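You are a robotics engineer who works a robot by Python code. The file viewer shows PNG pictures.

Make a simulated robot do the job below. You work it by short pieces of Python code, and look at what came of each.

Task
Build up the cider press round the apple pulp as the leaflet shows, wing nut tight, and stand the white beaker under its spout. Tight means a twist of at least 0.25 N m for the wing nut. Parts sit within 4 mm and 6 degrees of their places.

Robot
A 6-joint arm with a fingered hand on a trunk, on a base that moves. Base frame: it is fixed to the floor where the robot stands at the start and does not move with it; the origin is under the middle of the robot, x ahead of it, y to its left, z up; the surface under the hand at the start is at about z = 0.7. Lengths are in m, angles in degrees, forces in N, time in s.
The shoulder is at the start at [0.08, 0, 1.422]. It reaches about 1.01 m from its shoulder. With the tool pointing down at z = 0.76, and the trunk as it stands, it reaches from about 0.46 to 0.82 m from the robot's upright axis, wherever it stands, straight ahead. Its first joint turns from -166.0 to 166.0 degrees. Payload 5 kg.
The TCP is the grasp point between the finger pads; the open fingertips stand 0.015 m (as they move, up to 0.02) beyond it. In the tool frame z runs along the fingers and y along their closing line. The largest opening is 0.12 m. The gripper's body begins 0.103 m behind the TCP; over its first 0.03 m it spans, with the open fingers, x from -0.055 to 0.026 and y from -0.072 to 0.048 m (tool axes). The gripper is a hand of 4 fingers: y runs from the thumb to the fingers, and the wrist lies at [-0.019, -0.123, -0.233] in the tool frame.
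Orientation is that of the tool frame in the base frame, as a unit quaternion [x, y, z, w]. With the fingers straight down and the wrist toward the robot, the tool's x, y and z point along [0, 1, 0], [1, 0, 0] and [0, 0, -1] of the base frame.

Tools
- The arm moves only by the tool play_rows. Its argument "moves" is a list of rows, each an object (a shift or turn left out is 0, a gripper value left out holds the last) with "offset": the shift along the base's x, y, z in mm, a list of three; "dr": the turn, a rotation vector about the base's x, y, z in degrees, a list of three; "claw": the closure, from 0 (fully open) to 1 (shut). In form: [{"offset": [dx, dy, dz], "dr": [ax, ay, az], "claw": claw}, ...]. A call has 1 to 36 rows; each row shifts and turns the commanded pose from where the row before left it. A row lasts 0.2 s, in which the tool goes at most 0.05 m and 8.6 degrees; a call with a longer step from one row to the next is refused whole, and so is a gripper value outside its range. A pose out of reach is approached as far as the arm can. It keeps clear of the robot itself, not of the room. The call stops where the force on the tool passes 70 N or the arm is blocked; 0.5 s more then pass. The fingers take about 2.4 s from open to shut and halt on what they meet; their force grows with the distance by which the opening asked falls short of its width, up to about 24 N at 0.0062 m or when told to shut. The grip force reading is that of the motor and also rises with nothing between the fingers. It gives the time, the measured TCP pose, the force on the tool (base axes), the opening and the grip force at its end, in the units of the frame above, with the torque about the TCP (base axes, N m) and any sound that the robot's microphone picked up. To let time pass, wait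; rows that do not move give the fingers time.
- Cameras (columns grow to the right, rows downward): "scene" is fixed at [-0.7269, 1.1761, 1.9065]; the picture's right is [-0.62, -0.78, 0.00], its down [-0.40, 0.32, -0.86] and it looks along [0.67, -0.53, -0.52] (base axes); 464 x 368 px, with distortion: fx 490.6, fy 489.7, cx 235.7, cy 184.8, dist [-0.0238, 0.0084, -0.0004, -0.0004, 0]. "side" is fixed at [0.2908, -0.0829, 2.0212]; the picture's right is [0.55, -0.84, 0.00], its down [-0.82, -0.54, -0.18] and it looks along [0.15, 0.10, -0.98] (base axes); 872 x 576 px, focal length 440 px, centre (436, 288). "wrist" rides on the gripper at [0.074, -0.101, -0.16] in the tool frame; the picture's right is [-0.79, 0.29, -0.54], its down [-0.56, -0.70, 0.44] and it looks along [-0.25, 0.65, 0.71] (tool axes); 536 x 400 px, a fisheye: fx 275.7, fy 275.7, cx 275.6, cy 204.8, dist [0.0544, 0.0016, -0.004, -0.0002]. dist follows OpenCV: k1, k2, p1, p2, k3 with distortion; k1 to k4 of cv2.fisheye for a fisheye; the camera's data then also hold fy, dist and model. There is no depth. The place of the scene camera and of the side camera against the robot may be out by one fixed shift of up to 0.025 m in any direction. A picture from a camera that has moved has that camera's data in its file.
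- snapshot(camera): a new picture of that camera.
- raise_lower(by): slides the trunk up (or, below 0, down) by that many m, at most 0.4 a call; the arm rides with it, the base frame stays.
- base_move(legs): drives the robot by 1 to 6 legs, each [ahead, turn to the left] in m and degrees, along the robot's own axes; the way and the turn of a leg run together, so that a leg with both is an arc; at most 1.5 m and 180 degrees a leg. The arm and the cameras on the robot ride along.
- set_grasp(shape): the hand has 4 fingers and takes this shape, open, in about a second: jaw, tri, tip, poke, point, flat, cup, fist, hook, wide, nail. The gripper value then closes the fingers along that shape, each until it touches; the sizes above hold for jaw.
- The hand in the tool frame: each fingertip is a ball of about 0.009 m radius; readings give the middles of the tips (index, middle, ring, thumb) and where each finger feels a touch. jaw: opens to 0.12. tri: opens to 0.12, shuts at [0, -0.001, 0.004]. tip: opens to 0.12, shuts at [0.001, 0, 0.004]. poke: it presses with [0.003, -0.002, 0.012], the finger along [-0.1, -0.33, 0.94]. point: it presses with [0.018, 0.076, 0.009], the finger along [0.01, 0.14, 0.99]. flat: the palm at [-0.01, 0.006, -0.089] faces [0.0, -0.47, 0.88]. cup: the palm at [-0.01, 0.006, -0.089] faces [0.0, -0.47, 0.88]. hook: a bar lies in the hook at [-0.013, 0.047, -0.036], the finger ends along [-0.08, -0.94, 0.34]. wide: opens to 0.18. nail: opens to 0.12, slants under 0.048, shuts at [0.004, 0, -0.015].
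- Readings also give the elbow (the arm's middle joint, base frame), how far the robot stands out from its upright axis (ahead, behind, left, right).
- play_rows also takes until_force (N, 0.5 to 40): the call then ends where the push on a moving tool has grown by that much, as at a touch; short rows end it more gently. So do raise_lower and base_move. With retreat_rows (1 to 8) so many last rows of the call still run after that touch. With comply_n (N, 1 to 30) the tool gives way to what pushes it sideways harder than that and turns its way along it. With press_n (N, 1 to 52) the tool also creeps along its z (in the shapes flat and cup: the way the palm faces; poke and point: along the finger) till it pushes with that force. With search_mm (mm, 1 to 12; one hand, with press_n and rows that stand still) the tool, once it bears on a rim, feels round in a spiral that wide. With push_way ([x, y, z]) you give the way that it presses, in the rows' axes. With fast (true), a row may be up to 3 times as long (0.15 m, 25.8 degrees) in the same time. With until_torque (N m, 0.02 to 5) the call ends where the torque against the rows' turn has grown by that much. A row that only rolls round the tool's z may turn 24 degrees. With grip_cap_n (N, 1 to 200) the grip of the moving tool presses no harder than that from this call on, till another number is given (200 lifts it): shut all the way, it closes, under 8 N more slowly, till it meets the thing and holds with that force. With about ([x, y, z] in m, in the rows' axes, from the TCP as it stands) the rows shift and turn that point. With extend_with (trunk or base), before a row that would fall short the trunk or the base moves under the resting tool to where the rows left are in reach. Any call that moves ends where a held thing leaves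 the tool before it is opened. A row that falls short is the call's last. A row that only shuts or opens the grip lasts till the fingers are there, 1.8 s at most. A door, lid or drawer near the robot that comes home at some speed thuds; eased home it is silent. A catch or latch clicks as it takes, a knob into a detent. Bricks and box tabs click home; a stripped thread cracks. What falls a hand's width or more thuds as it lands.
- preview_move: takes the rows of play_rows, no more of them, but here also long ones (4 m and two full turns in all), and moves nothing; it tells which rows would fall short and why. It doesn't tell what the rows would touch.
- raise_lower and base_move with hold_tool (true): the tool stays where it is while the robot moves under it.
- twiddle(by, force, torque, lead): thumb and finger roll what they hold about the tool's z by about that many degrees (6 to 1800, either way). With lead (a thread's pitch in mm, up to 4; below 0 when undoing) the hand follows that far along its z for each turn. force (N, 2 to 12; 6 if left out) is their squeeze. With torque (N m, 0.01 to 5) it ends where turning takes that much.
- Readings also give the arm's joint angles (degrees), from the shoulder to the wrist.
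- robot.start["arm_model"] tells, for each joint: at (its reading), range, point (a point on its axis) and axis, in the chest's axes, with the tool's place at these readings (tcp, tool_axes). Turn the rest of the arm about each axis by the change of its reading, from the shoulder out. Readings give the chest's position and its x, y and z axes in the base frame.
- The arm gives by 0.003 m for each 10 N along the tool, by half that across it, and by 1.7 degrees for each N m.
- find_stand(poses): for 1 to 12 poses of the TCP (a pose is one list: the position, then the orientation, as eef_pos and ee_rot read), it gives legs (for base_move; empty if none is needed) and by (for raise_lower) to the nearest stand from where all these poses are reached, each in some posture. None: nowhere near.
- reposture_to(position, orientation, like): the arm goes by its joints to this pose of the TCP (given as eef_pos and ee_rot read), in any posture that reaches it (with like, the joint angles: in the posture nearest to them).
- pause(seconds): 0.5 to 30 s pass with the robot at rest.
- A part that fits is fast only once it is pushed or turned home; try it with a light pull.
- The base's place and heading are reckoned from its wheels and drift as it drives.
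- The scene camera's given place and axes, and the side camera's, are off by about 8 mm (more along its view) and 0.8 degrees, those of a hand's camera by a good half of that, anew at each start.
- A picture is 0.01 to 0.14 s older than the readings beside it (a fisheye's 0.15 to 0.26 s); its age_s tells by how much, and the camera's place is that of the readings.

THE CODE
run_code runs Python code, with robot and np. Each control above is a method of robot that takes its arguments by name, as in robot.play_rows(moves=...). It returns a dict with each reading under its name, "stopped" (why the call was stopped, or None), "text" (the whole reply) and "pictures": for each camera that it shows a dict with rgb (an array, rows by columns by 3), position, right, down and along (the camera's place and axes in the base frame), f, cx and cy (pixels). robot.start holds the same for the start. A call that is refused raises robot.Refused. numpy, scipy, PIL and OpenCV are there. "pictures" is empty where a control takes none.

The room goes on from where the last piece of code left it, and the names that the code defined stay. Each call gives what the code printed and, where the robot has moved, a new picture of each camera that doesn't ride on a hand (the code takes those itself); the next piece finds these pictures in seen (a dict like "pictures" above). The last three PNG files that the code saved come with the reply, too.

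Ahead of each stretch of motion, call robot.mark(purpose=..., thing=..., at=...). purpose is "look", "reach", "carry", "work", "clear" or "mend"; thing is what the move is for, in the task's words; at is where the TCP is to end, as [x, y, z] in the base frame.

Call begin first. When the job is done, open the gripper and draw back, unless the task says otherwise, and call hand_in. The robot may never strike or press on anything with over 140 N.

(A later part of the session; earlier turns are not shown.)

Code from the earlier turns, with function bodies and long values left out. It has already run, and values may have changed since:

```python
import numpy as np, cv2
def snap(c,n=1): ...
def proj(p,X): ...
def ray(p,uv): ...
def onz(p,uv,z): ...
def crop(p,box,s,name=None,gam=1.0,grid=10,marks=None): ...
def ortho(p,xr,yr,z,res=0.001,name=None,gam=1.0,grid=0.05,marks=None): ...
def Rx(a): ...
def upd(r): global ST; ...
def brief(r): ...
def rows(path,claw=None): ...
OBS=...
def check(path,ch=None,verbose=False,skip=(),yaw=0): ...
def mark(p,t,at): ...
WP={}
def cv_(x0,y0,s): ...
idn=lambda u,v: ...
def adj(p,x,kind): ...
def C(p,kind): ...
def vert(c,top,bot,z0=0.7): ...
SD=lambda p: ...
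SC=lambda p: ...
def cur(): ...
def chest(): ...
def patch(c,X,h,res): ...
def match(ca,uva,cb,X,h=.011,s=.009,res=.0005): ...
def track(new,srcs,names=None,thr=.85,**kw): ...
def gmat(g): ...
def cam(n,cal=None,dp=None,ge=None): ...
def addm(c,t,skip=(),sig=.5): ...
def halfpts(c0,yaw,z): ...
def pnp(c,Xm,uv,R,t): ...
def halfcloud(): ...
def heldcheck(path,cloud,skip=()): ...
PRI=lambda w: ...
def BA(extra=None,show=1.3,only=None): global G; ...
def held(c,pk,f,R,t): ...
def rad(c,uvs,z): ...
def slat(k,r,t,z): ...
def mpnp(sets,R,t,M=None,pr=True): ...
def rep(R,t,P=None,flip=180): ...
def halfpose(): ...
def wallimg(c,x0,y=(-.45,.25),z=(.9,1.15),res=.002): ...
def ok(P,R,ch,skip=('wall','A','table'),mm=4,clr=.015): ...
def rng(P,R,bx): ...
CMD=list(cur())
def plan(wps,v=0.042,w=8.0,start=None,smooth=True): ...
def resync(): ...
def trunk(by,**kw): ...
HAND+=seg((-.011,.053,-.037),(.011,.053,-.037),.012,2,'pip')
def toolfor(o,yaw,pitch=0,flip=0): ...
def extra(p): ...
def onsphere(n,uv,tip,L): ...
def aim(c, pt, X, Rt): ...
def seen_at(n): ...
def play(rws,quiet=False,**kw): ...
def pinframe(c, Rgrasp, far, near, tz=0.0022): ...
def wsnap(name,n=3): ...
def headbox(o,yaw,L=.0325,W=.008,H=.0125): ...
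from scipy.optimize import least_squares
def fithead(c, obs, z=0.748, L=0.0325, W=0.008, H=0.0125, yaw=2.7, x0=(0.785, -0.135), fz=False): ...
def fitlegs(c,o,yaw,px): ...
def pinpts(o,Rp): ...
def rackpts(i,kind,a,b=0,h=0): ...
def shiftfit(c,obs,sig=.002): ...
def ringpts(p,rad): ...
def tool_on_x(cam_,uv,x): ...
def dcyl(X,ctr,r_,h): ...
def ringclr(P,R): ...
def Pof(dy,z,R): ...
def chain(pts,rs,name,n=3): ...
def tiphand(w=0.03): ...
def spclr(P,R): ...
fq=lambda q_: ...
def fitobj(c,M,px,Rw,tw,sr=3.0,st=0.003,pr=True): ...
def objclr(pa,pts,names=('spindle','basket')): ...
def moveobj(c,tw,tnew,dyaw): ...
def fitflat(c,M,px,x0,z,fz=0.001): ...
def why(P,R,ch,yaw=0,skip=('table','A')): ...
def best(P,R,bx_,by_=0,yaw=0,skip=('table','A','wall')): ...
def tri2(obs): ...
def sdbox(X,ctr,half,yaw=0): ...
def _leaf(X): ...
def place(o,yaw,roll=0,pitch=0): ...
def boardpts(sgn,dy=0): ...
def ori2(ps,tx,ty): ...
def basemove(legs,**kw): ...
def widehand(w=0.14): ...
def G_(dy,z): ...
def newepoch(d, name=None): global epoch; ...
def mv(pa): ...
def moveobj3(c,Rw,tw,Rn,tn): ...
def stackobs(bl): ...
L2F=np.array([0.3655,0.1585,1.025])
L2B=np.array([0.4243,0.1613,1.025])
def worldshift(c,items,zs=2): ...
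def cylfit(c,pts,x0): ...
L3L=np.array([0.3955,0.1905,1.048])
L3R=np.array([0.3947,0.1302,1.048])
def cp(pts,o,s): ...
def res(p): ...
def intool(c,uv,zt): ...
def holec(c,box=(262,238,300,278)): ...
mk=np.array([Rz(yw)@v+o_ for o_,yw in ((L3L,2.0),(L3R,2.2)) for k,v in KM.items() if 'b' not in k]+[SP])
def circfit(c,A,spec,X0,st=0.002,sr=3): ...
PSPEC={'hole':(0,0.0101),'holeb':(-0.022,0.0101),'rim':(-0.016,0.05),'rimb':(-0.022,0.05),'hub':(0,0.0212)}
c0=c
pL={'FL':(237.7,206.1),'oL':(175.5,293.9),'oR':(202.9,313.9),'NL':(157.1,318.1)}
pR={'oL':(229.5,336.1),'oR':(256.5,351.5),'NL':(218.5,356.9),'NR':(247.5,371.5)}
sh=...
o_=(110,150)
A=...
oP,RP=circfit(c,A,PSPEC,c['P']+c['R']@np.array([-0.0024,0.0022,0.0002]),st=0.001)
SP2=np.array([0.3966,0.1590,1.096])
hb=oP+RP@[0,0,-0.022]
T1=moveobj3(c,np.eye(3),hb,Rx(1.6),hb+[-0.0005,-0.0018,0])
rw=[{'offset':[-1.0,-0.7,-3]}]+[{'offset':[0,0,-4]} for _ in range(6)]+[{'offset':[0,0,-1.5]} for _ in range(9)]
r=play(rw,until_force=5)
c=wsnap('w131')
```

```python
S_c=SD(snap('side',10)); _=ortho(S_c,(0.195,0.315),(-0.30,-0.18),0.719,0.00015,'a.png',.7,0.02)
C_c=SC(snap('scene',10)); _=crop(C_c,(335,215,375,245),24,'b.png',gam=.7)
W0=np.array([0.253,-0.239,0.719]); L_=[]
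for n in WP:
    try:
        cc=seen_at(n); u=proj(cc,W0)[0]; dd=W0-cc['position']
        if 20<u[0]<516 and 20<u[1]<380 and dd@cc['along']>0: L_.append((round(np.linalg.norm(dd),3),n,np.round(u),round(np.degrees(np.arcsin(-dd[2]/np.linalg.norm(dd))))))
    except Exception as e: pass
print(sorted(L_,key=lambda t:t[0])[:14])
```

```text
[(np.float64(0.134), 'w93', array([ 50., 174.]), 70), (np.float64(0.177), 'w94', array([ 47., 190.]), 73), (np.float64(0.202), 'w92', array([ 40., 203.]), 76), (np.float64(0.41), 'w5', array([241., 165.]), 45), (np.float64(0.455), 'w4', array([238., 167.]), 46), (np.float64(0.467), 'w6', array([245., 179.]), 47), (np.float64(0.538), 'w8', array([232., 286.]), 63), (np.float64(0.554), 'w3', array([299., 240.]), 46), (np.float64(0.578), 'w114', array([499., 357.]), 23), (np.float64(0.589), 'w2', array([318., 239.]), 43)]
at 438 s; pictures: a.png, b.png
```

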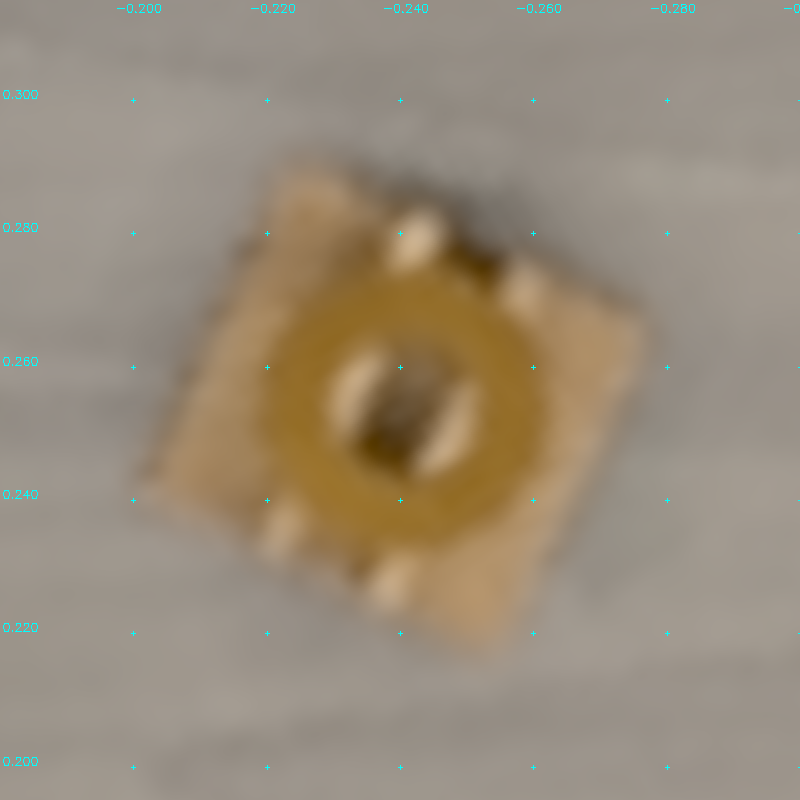

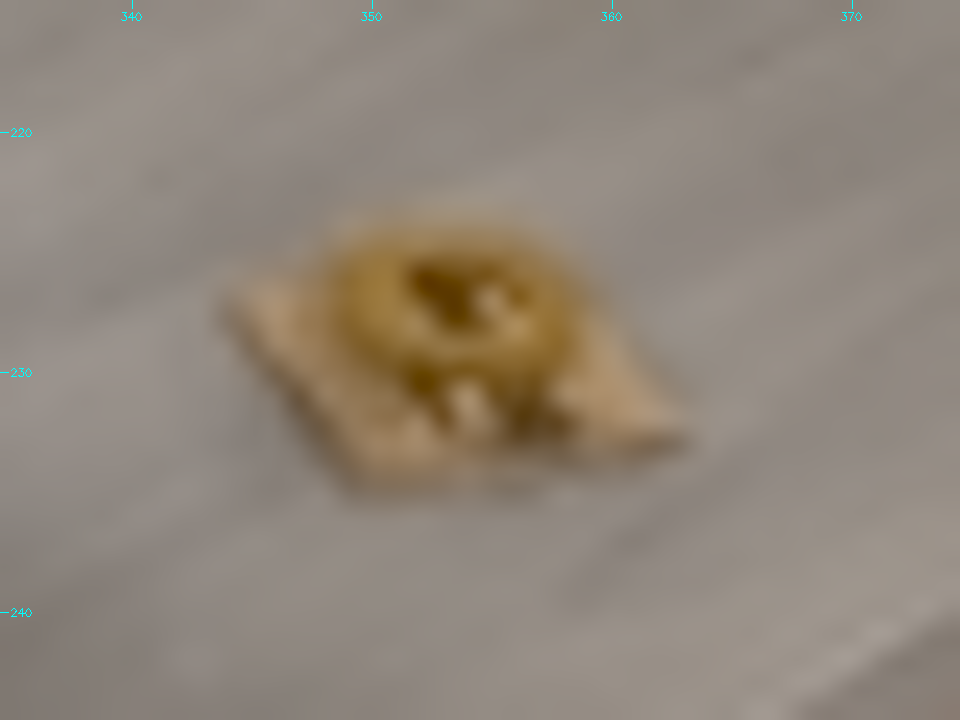

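```python
_=crop(seen_at('w93'),(0,110,130,250),7,'a.png',gam=.6)
_=crop(seen_at('w5'),(210,140,275,195),14,'b.png',gam=.6)
_=crop(seen_at('w92'),(0,150,110,260),8,'c.png',gam=.6)
```

```text
at 438 s; pictures: a.png, b.png, c.png
```

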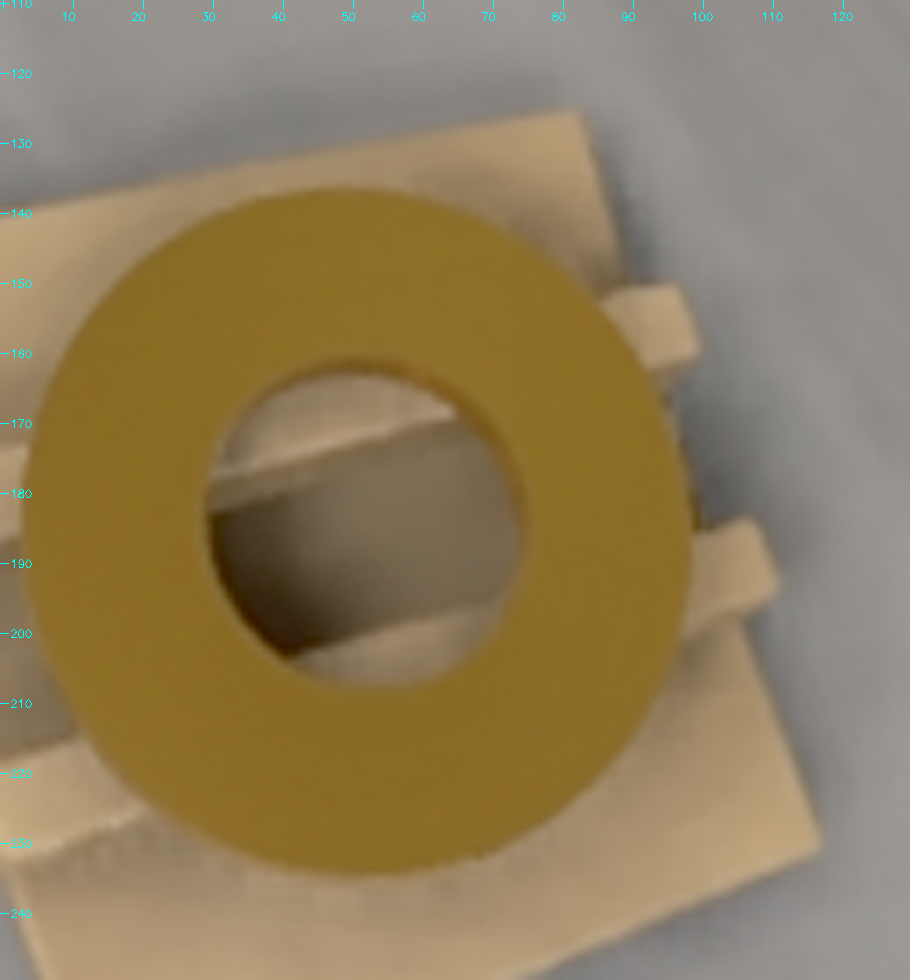

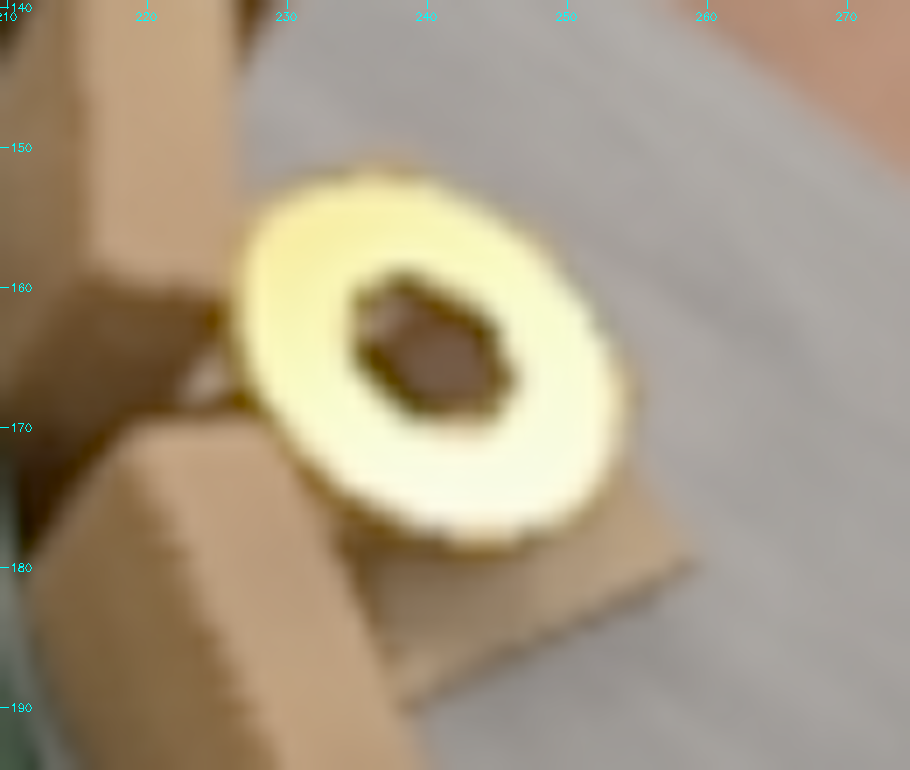

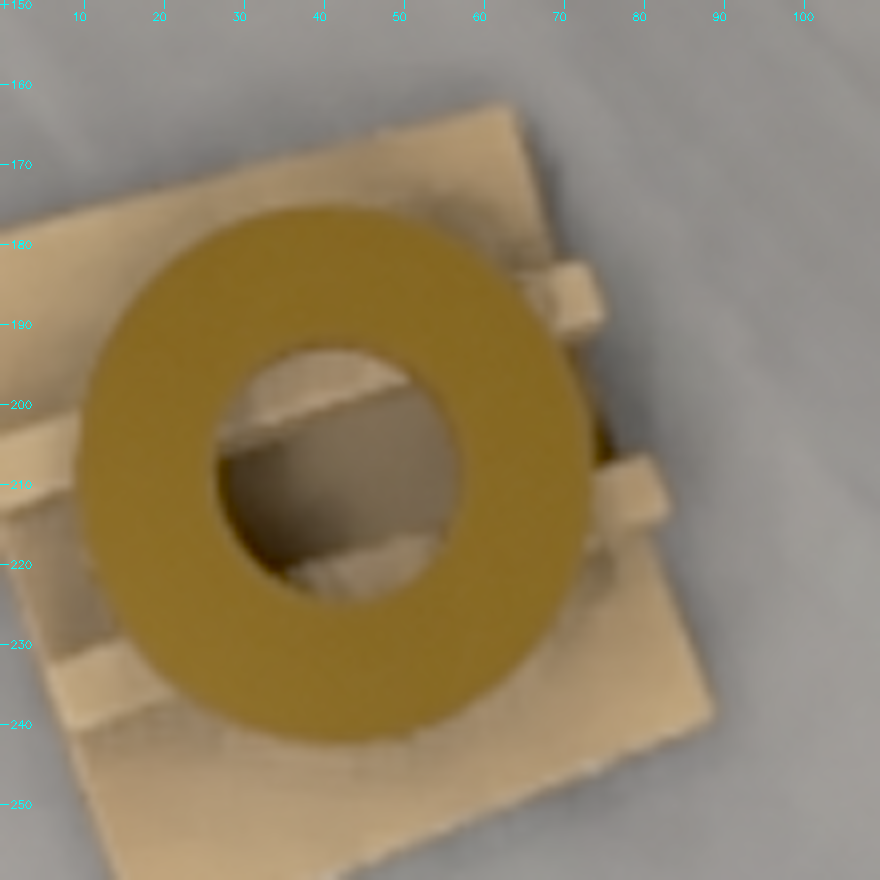

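```python
def cylobs(ce,r,z0,z1):
    def f(X):
        X=np.atleast_2d(X); q=np.c_[np.hypot(X[:,0]-ce[0],X[:,1]-ce[1])-r,np.abs(X[:,2]-(z0+z1)/2)-(z1-z0)/2]
        return np.linalg.norm(np.maximum(q,0),axis=1)+np.minimum(q.max(1),0)
    return f
SP=np.array([0.3956,0.1595,1.099])
OBS['spindle']=cylobs(SP,0.009,0.9,1.099); f1=cylobs(SP,0.05,1.048,1.056); f2=cylobs(SP,0.0212,1.048,1.074); OBS['plate']=lambda X:np.minimum(f1(X),f2(X))
HAND[:]=widehand(0.066)
W0=np.array([0.2535,-0.240,0.7175]); Rk=ori2(66,-2,0)
print(rng(W0,Rk,chest()[0]),why(W0+[0,0,.004],Rk,chest()))
P0,R0_=CMD[0].copy(),CMD[1].copy()
pa=plan([(P0+[0.001,-0.004,0.02],R0_,.014),((0.39,0.06,1.09),ori2(14,0,2)),((0.35,-0.12,0.96),ori2(42,-1,0)),(W0+[0,0,0.065],Rk),(W0+[0,0,0.05],Rk,.012)])
check(pa); print([why(P,R,chest())[2] for P,R in pa[:6]])
print(robot.preview_move(moves=rows(pa))['text'][:100])
```

```text
1.38-1.54 (33, 35, {})
rows 19 joint margin (np.float64(12.7), 4, array([ -8.,  -4.,   0., 134.,   4., -94.,  -1.])) elbow (np.float64(0.071), np.float64(0.002), 7) {'spindle': (0.018, 'index', 3), 'stack': (0.012, 'middle', 0), 'plate': (0.002, 'middle', 0)}
[{'spindle': (19, 'middle'), 'stack': (12, 'middle'), 'plate': (2, 'middle')}, {'spindle': (20, 'middle'), 'stack': (15, 'middle'), 'plate': (6, 'middle')}, {'spindle': (18, 'index'), 'stack': (22, 'middle'), 'plate': (7, 'index')}, {'spindle': (18, 'index'), 'plate': (10, 'index')}, {'plate': (23, 'index')}, {}]
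every row is in reach
fingertips at the last pose, as now bent (base frame): [[0.259, -0.215, 0.763]
at 438 s; pictures: scene, side
```

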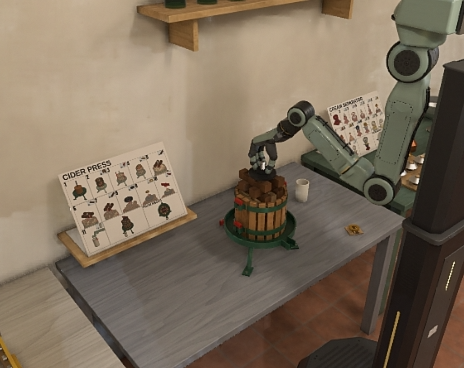

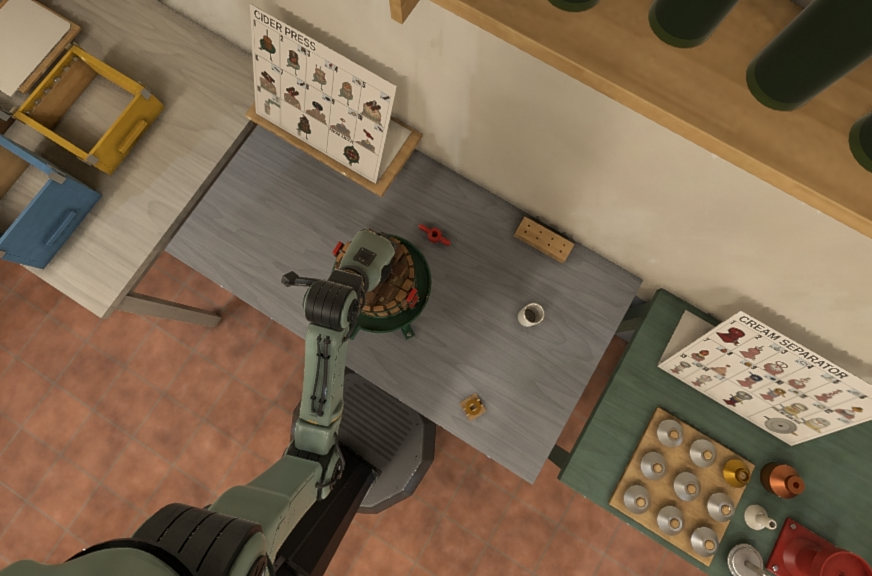

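```python
mark('clear','black plate',pa[3][0])
r=play([{'offset':[0,0,-0.7],'claw':0.78},{'offset':[0,0,0.7],'claw':0.63},{'claw':0.63}]); print(r.get('touch'))
if r['grip_width']>0.06:
    mark('reach','washer',W0)
    r=play(rows(pa,0.63))
    c=wsnap('w132'); print(c['P'],c['Pr'],CMD[0])
    _=crop(c,(190,210,310,330),9,'a.png',gam=.7)
    S_c=SD(snap('side',8)); _=ortho(S_c,(0.30,0.48),(0.07,0.25),1.048,0.0002,'c.png',.6,0.02,marks=mk[:-1])
    _=crop(SC(snap('scene',6)),(225,140,305,220),10,'b.png',gam=.7)
```

```text
t 439.8 stop: None P [0.389  0.1621 1.0745] zax [-0.0159  0.064  -0.9978] yax [ 0.9892  0.1463 -0.0064] F [0.5, 0.6, -0.4] T [0.01, -0.03, 0.0] w 0.0653 g 0.1 chest 1.5397
    joint angles: [-20.3, -3.0, 0.0, 130.4, -4.2, -90.7, 11.6]
    joints allow a turn about the tool's z of: [50.0, -80.0]
    off cmd mm [-0.2 -0.2  0.5] deg [0.2 0.  0.2]
None
t 444.0 stop: None P [ 0.2552 -0.2394  0.7664] zax [ 0.0126  0.03   -0.9995] yax [0.4063 0.9132 0.0326] F [-1.2, -0.8, 0.6] T [-0.01, 0.01, -0.02] w 0.0653 g 0.1 chest 1.5397
    joint angles: [57.2, 14.2, 0.0, 54.5, 31.6, -92.3, -128.7]
    joints allow a turn about the tool's z of: [110.0, -60.0]
    off cmd mm [ 1.7  0.6 -1.1] deg [-0.1  0.1  0. ]
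[ 0.2543 -0.2386  0.7657] [ 0.2552 -0.2394  0.7664] [ 0.2535 -0.24    0.7675]
at 444 s; pictures: scene, side, a.png, c.png, b.png
```

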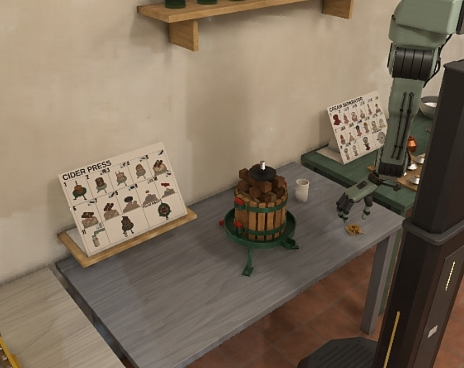

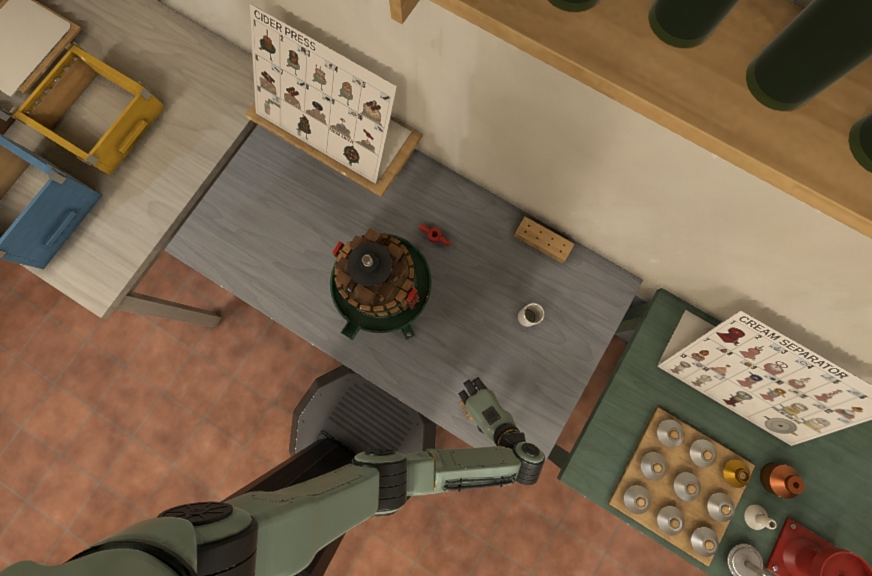

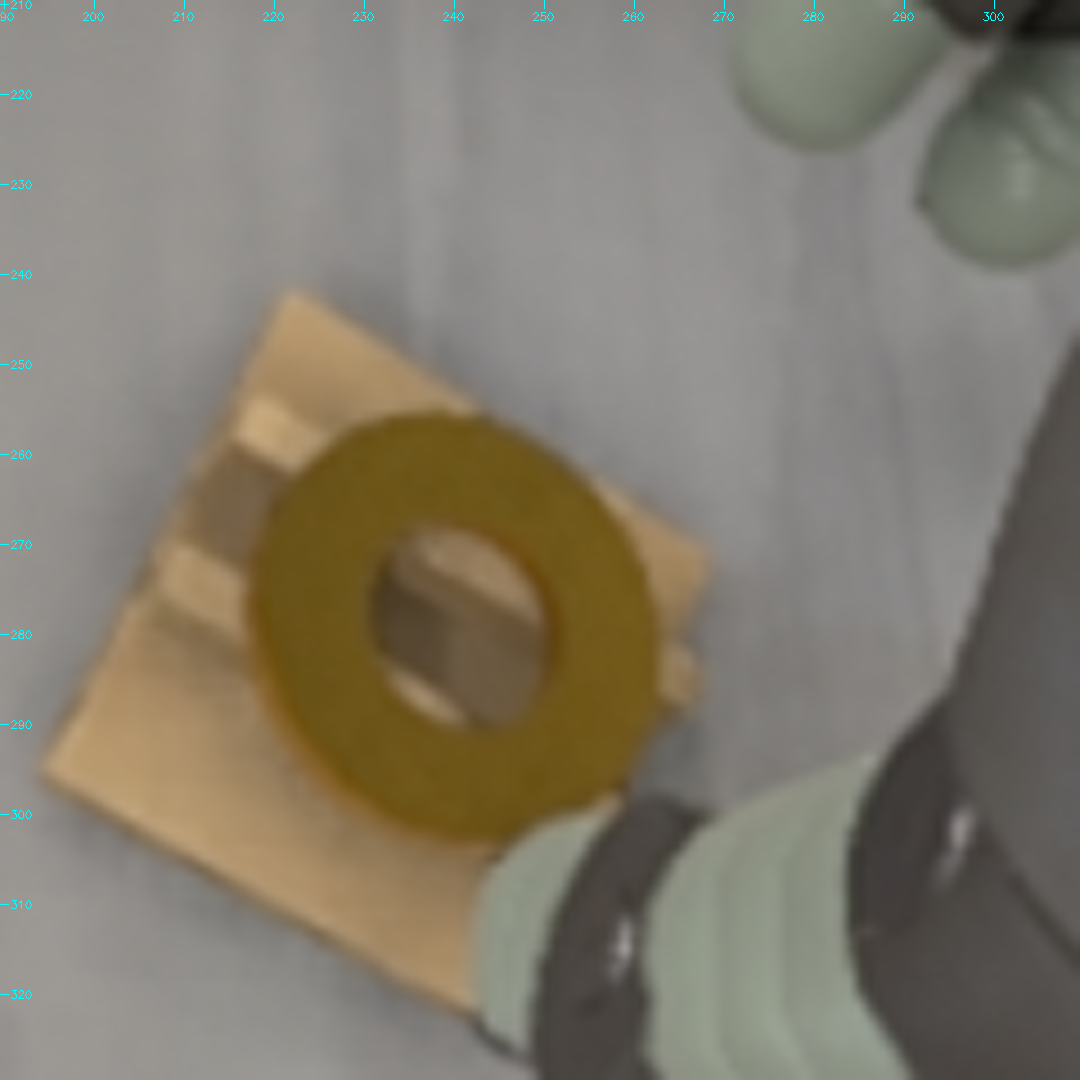

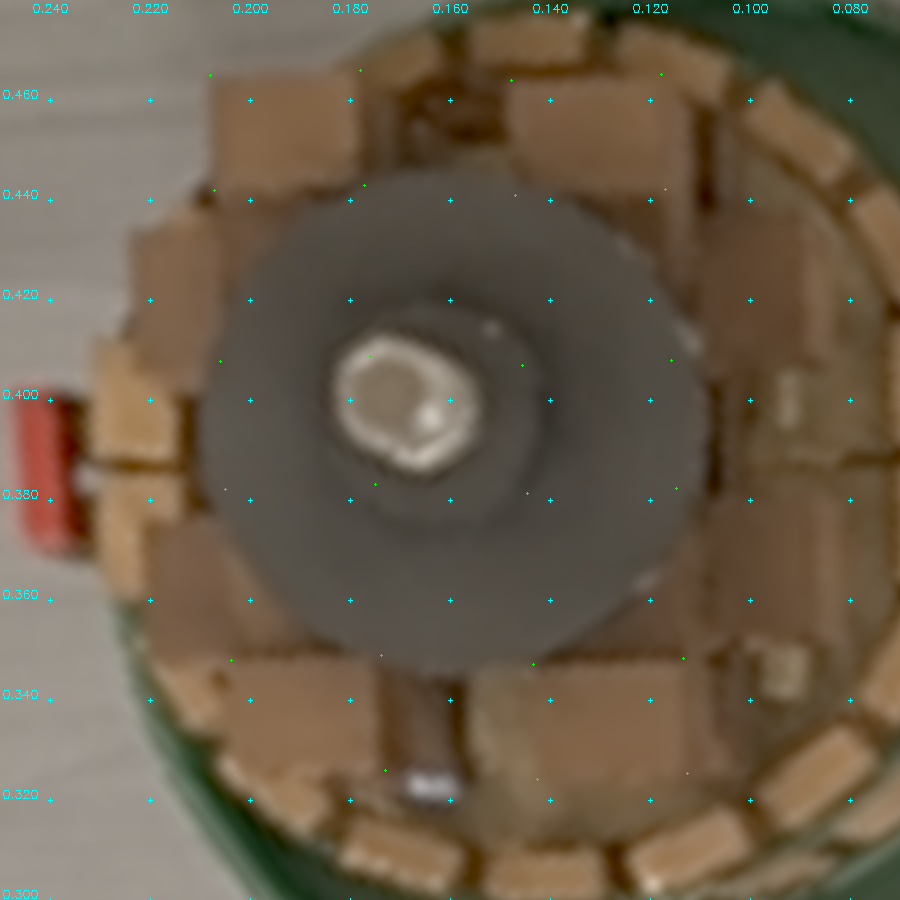

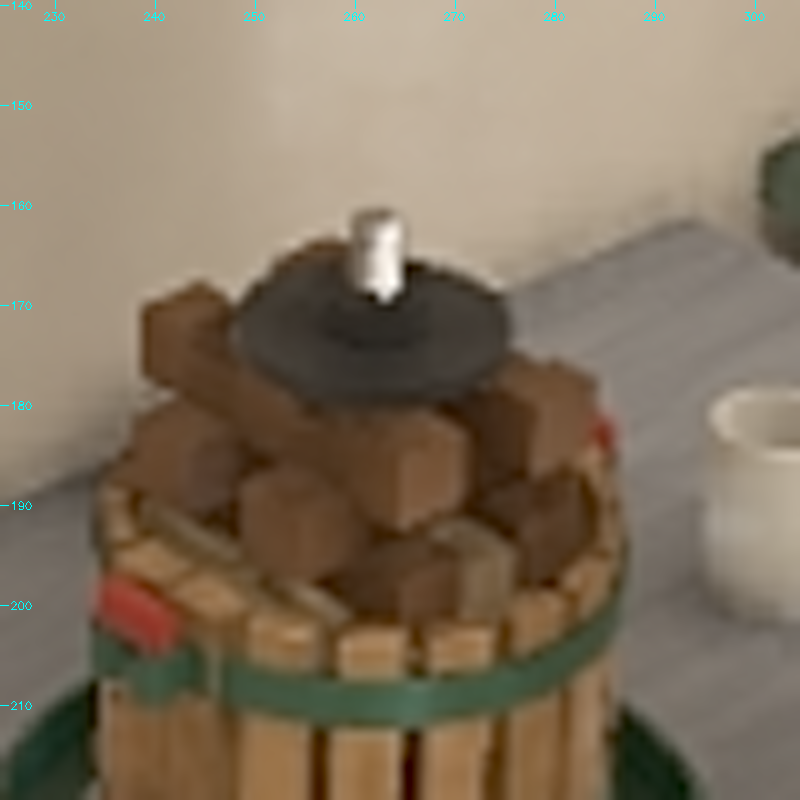

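```python
o_=(190,210)
A={'out':cp([(440,411),(540,445),(625,530),(661,650),(635,765),(350,440),(285,495),(258,590),(275,680),(340,780),(450,838)],o_,9),
'outb':cp([(247,600),(265,720),(330,805)],o_,9),'hole':cp([(440,520),(520,545),(562,630),(545,705),(495,735),(420,712),(370,630),(385,550)],o_,9)}
B={'out':cp([(345,186),(520,235),(650,375),(694,550),(640,730),(500,850),(350,878),(170,825),(45,665),(22,520),(70,340),(200,215)],(0,110),7),'hole':cp([(360,355),(480,410),(530,530),(490,640),(385,690),(265,645),(203,520),(240,410)],(0,110),7)}
c93=seen_at('w93')
cA=cp([(290,288),(40,770),(713,552)],o_,9); cB=cp([(578,110),(822,848)],(0,110),7)
for z in (0.702,0.704,0.706): print(z,np.round(onz(c,cA,z)[:,:2],4).tolist(),np.round(onz(c93,cB,z)[:,:2],4).tolist())
for z in (0.715,0.718,0.721):
    for cc,D in ((c,A),(c93,B)):
        o=[]
        for k in ('out','hole'):
            Xp=onz(cc,D[k],z); s=least_squares(lambda p:np.hypot(*(Xp[:,:2]-p[:2]).T)-p[2],[.25,-.24,.02],x_scale=.001); o.append(np.round(s.x,4))
        print(z,o)
print([np.hypot(*(onz(c,A['outb'],z)[:,:2]-[0.2530,-0.2365]).T) for z in (.714,.716)])
```

```text
0.702 [[0.2377, -0.2006], [0.2122, -0.2545], [0.2883, -0.224]] [[0.2901, -0.2272], [0.2645, -0.2816]]
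0.704 [[0.2368, -0.2016], [0.2116, -0.2549], [0.287, -0.2247]] [[0.289, -0.2276], [0.2638, -0.2812]]
0.706 [[0.236, -0.2025], [0.211, -0.2554], [0.2857, -0.2254]] [[0.2879, -0.228], [0.263, -0.2809]]
0.715 [array([ 0.251 , -0.2393,  0.0218]), array([ 0.2509, -0.2395,  0.0108])]
0.715 [array([ 0.2523, -0.2425,  0.0225]), array([ 0.2523, -0.2425,  0.0108])]
0.718 [array([ 0.2495, -0.2403,  0.0215]), array([ 0.2494, -0.2405,  0.0107])]
0.718 [array([ 0.2513, -0.2428,  0.0219]), array([ 0.2513, -0.2428,  0.0105])]
0.721 [array([ 0.248 , -0.2412,  0.0212]), array([ 0.2479, -0.2414,  0.0105])]
0.721 [array([ 0.2503, -0.2431,  0.0214]), array([ 0.2504, -0.2431,  0.0103])]
[array([0.0249, 0.0269, 0.0273]), array([0.0258, 0.0279, 0.0282])]
at 444 s; pictures: none, as the robot has not moved
```

```python
def planez(cc,edge,pts,zb):
    E_=onz(cc,edge,zb); n=np.array([-(E_[1]-E_[0])[1],(E_[1]-E_[0])[0],0]); D=ray(cc,pts); t=((E_[0]-cc['position'])@n)/(D@n); return np.round(cc['position'][2]+t*D[:,2]-zb,4)
print(planez(c93,cB,cp([(678,285),(700,352),(755,518),(780,593)],(0,110),7),0.703))
c92=seen_at('w92'); print(planez(c92,cp([(508,102),(718,712)],(0,150),8),cp([(588,262),(607,315),(650,455),(672,515)],(0,150),8),0.703))
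Ww=np.array([0.2502,-0.2398,0.7165])
T1=aim(c,np.array([-0.0025,0.001,0.004]),Ww+[0,0,-0.0015+0.008],ori2(65,-1.5,0)); print(T1[0]-CMD[0])
pa=plan([(T1[0]+[0,0,0.01],T1[1],.018),(T1[0],T1[1],.006)])
r=play(rows(pa,0.66)+[{}])
c=wsnap('w133'); print(c['P'],c['Pr'],CMD[0],r['fingertips'])
_=crop(c,(210,190,330,320),9,'a.png',gam=.7)
```

```text
[0.0092 0.0094 0.0095 0.0093]
[0.0094 0.0099 0.0085 0.0086]
[-0.0069 -0.0011 -0.0388]
t 445.5 stop: None P [ 0.2465 -0.2424  0.7276] zax [ 0.0141  0.0174 -0.9997] yax [0.4174 0.9084 0.0217] F [0.2, 0.3, -0.6] T [0.01, -0.02, 0.02] w 0.061 g 0.0 chest 1.5397
    joint angles: [58.1, 17.9, 0.0, 41.6, 31.3, -84.0, -134.0]
    joints allow a turn about the tool's z of: [100.0, -30.0]
    off cmd mm [-0.1 -1.2 -1.1] deg [-0.4 -0.   0.2]
[ 0.2468 -0.241   0.7287] [ 0.2465 -0.2424  0.7276] [ 0.2466 -0.2411  0.7287] [[0.0085, 0.039, 0.0051], [-0.0152, 0.0399, 0.0037], [-0.0345, 0.0406, 0.0], [-0.0001, -0.0397, 0.0027]]
at 446 s; pictures: scene, side, a.png
```

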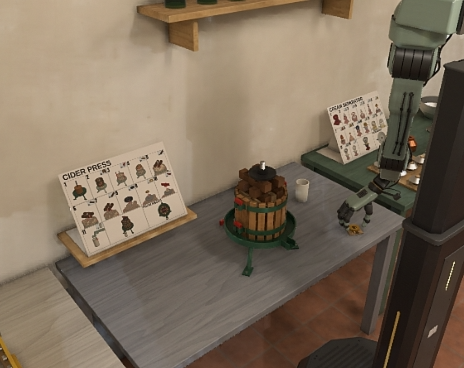

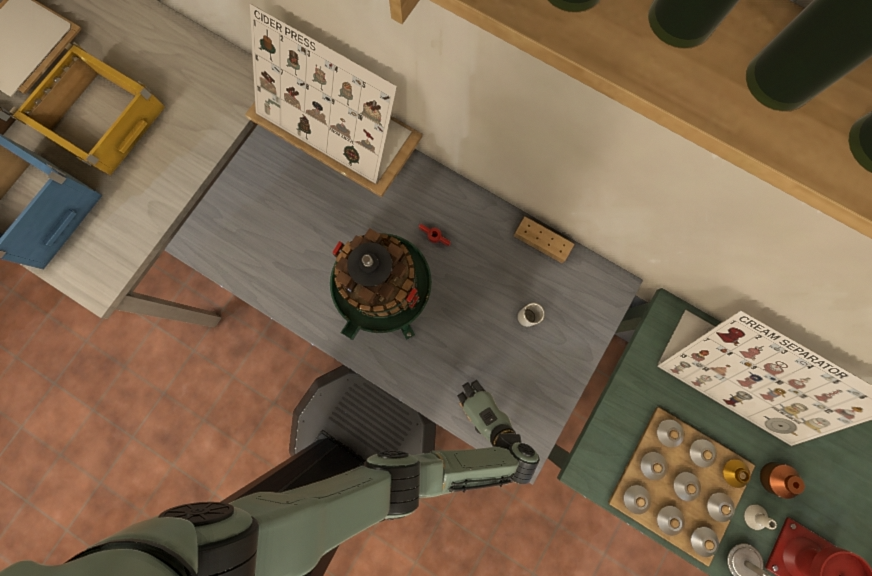

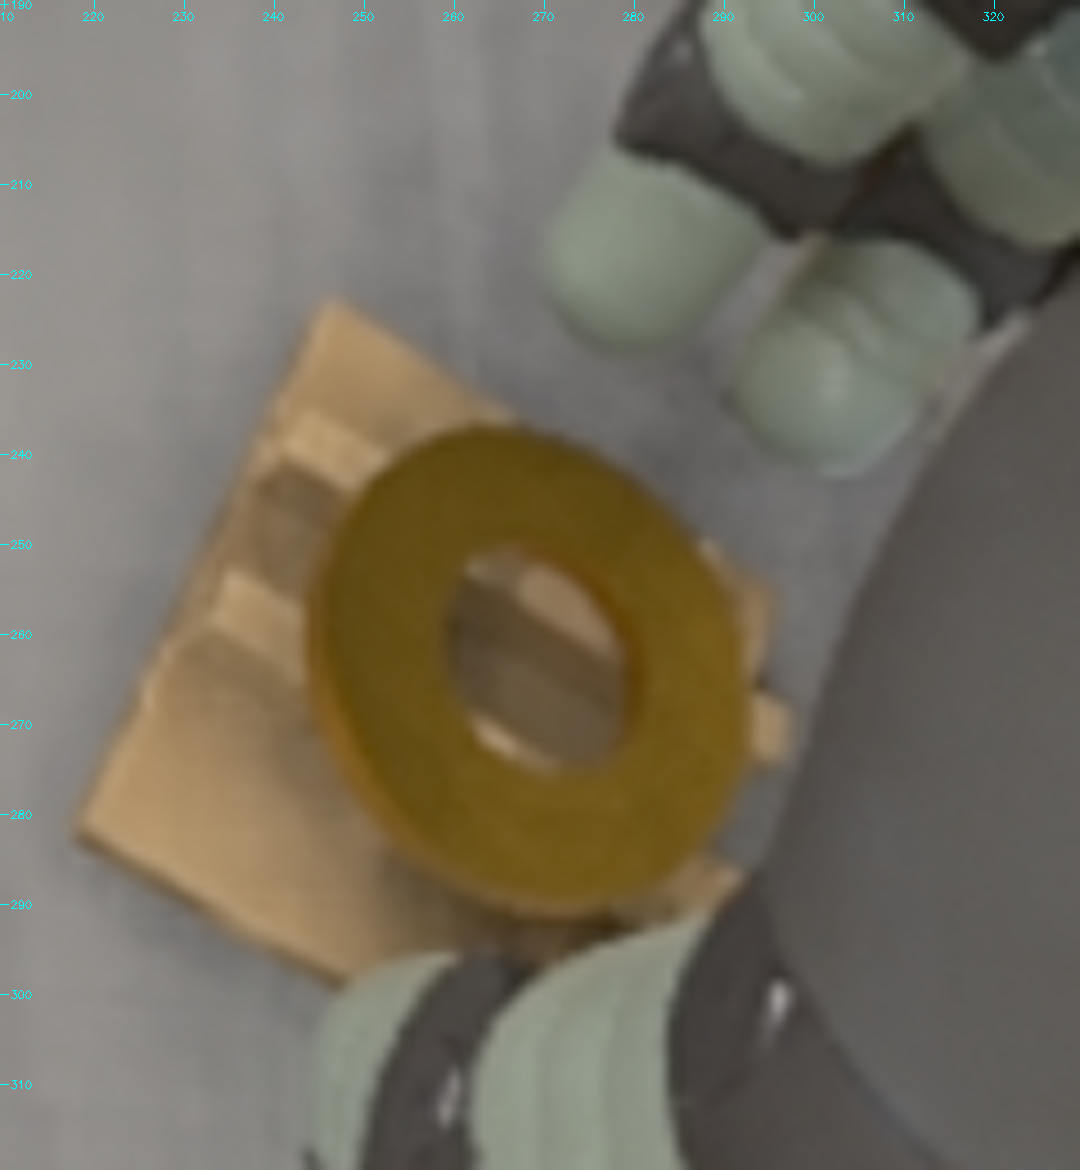

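```python
A2={'out':cp([(490,425),(600,455),(700,545),(754,700),(725,820),(650,885),(560,900),(450,870),(360,770),(322,630),(340,530),(410,450)],(210,190),9),'hole':cp([(510,543),(600,580),(648,680),(625,750),(565,775),(480,740),(443,640),(460,575)],(210,190),9)}
c132=seen_at('w132')
for z in (0.712,0.715,0.718):
    for cc,D in ((c132,A),(c,A2)):
        o=[]
        for k in ('out','hole'):
            Xp=onz(cc,D[k],z); s=least_squares(lambda p:np.hypot(*(Xp[:,:2]-p[:2]).T)-p[2],[.25,-.24,.02],x_scale=.001); o.append(np.round(s.x,4))
        print(z,o)
print([onz(c,cp([(333,295),(75,830)],(210,190),9),z) for z in (.702,)])
```

```text
0.712 [array([ 0.2525, -0.2383,  0.0221]), array([ 0.2525, -0.2385,  0.011 ])]
0.712 [array([ 0.2525, -0.2369,  0.0226]), array([ 0.2524, -0.237 ,  0.0109])]
0.715 [array([ 0.251 , -0.2393,  0.0218]), array([ 0.2509, -0.2395,  0.0108])]
0.715 [array([ 0.2505, -0.2381,  0.0222]), array([ 0.2504, -0.2382,  0.0107])]
0.718 [array([ 0.2495, -0.2403,  0.0215]), array([ 0.2494, -0.2405,  0.0107])]
0.718 [array([ 0.2485, -0.2393,  0.0218]), array([ 0.2484, -0.2393,  0.0105])]
[array([[ 0.2379, -0.1988,  0.702 ],
       [ 0.2114, -0.2536,  0.702 ]])]
at 446 s; pictures: none, as the robot has not moved
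```

```python
T1=aim(c,np.array([-0.0025,0.001,0.004]),np.array([0.2508,-0.2379,0.7165]),ori2(64.5,-1.5,0)); print(T1[0]-CMD[0])
rw=rows(plan([T1],v=0.004,smooth=False))+[{'offset':[0,0,-1.1]} for _ in range(8)]
r=play(rw,until_force=1.5)
c=wsnap('w134'); print(c['P'],c['Pr'],CMD[0],r['fingertips'])
_=crop(c,(210,190,330,320),9,'a.png',gam=.7)
```

```text
[ 0.0012  0.0031 -0.0082]
t 448.0 stop: stopped in row 10: the force on the tool changed by as much as was asked; the commanded pose now lies on the row's line, as far along as the tool got P [ 0.2488 -0.2403  0.7169] zax [ 0.0054  0.0234 -0.9997] yax [0.4342 0.9005 0.0234] F [-0.7, -0.7, 1.0] T [-0.06, -0.02, 0.02] w 0.0615 g 0.2 chest 1.5397
    touch: [-, -, -, [0.0056, -0.0447, 0.0155]]
    joint angles: [57.8, 20.2, 0.0, 35.2, 32.0, -80.2, -134.9]
    joints allow a turn about the tool's z of: [100.0, -20.0]
    stopped in row 10: the force on the tool changed by as much as was asked; the commanded pose now lies on the row's line, as far along as the tool got
    off cmd mm [0. 0. 0.] deg [0. 0. 0.]
[ 0.25   -0.2392  0.7158] [ 0.2488 -0.2403  0.7169] [ 0.2488 -0.2403  0.7169] [[0.0085, 0.039, 0.0051], [-0.0152, 0.0399, 0.0037], [-0.0345, 0.0406, 0.0], [-0.0001, -0.0397, 0.0027]]
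at 448 s; pictures: scene, side, a.png
```

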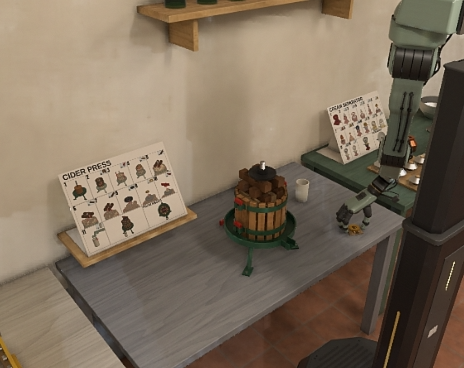

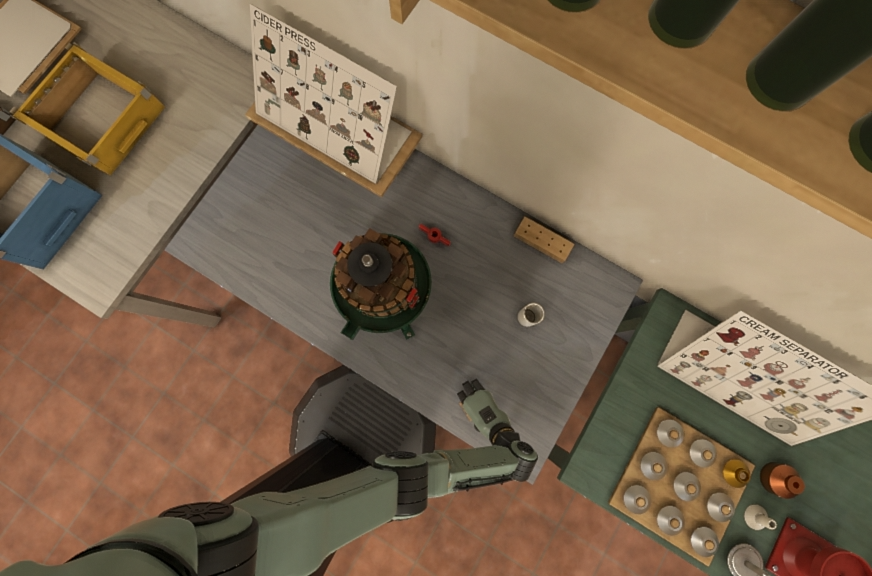

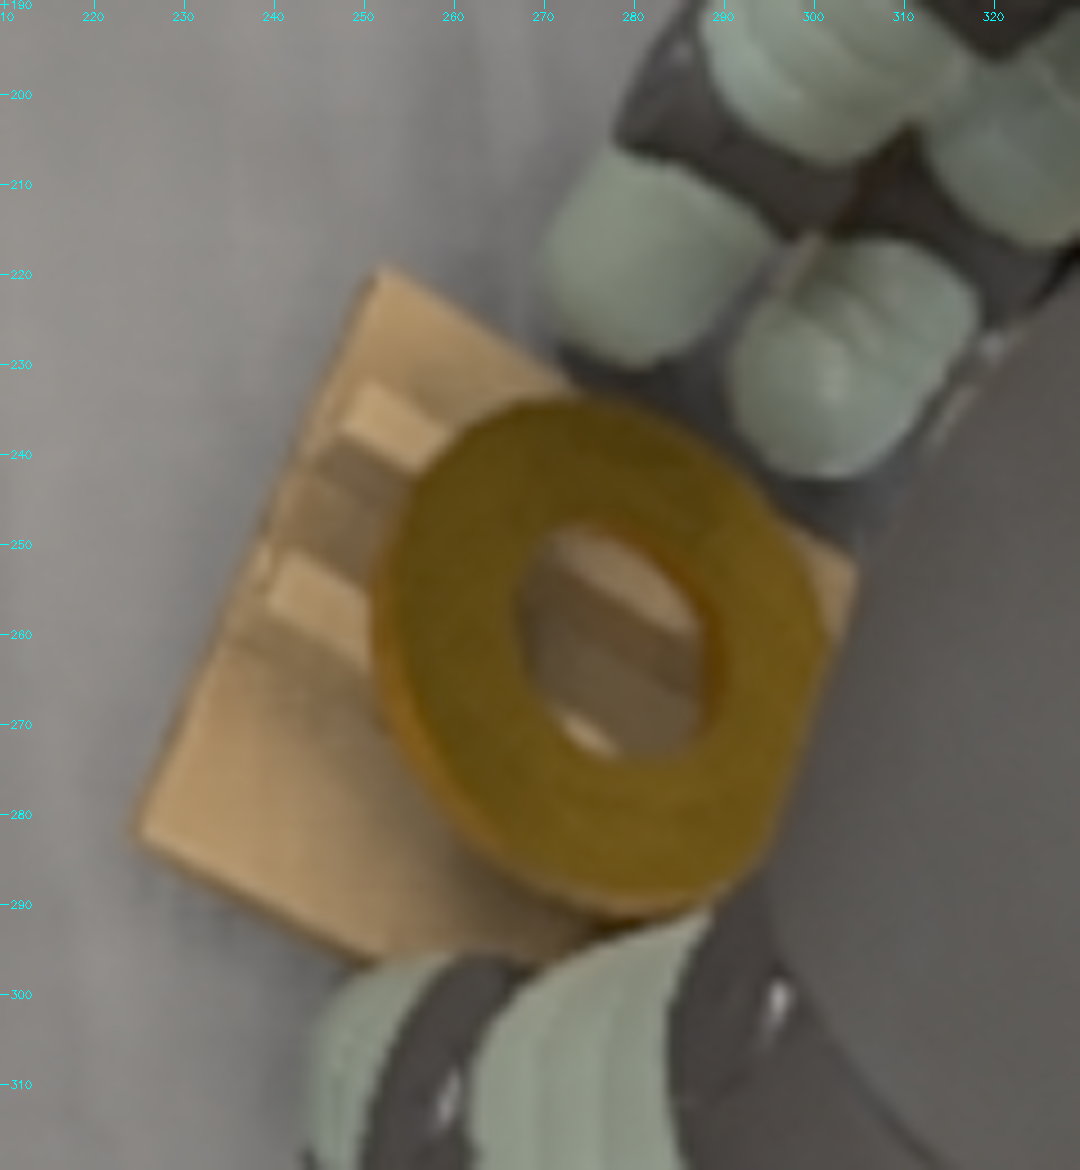

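```python
h=intool(c,(278.2,260.9),0.0007); print(h)
d=c['R']@(h-[-0.0025,0.0005,0]); d[2]=0.002; print(d)
if np.linalg.norm(d)<0.006:
    r=play([{'offset':list(d*1000),'claw':0.69},{'claw':0.82},{'claw':0.82}],grip_cap_n=7)
    c=wsnap('w135'); print(c['P'],c['Pr'],CMD[0],r['fingertips'])
    _=crop(c,(210,190,330,320),9,'a.png',gam=.7)
```

```text
[-0.0021  0.0008  0.0007]
[-0.0002  0.0005  0.002 ]
t 449.3 stop: None P [ 0.2488 -0.2384  0.7186] zax [ 0.0058  0.0254 -0.9997] yax [0.4324 0.9013 0.0254] F [0.3, 0.4, 1.3] T [-0.05, -0.02, 0.02] w 0.0404 g 6.8 chest 1.5397
    mean force: [-0.32, -0.1, 1.86]
    touch: [[0.0086, 0.0243, 0.0092], [-0.0197, 0.0276, 0.0138], -, [-0.0035, -0.0285, 0.0109]]
    joint angles: [57.9, 19.3, 0.0, 37.2, 31.9, -81.3, -134.4]
    joints allow a turn about the tool's z of: [100.0, -20.0]
    off cmd mm [ 0.2  1.4 -0.3] deg [ 0.1 -0.   0.1]
[ 0.2486 -0.2374  0.7193] [ 0.2488 -0.2384  0.7186] [ 0.2486 -0.2398  0.7189] [[0.0079, 0.0271, 0.0055], [-0.0146, 0.0301, 0.0037], [-0.0351, 0.0233, 0.0002], [-0.0002, -0.0294, 0.0031]]
at 449 s; pictures: scene, side, a.png
```

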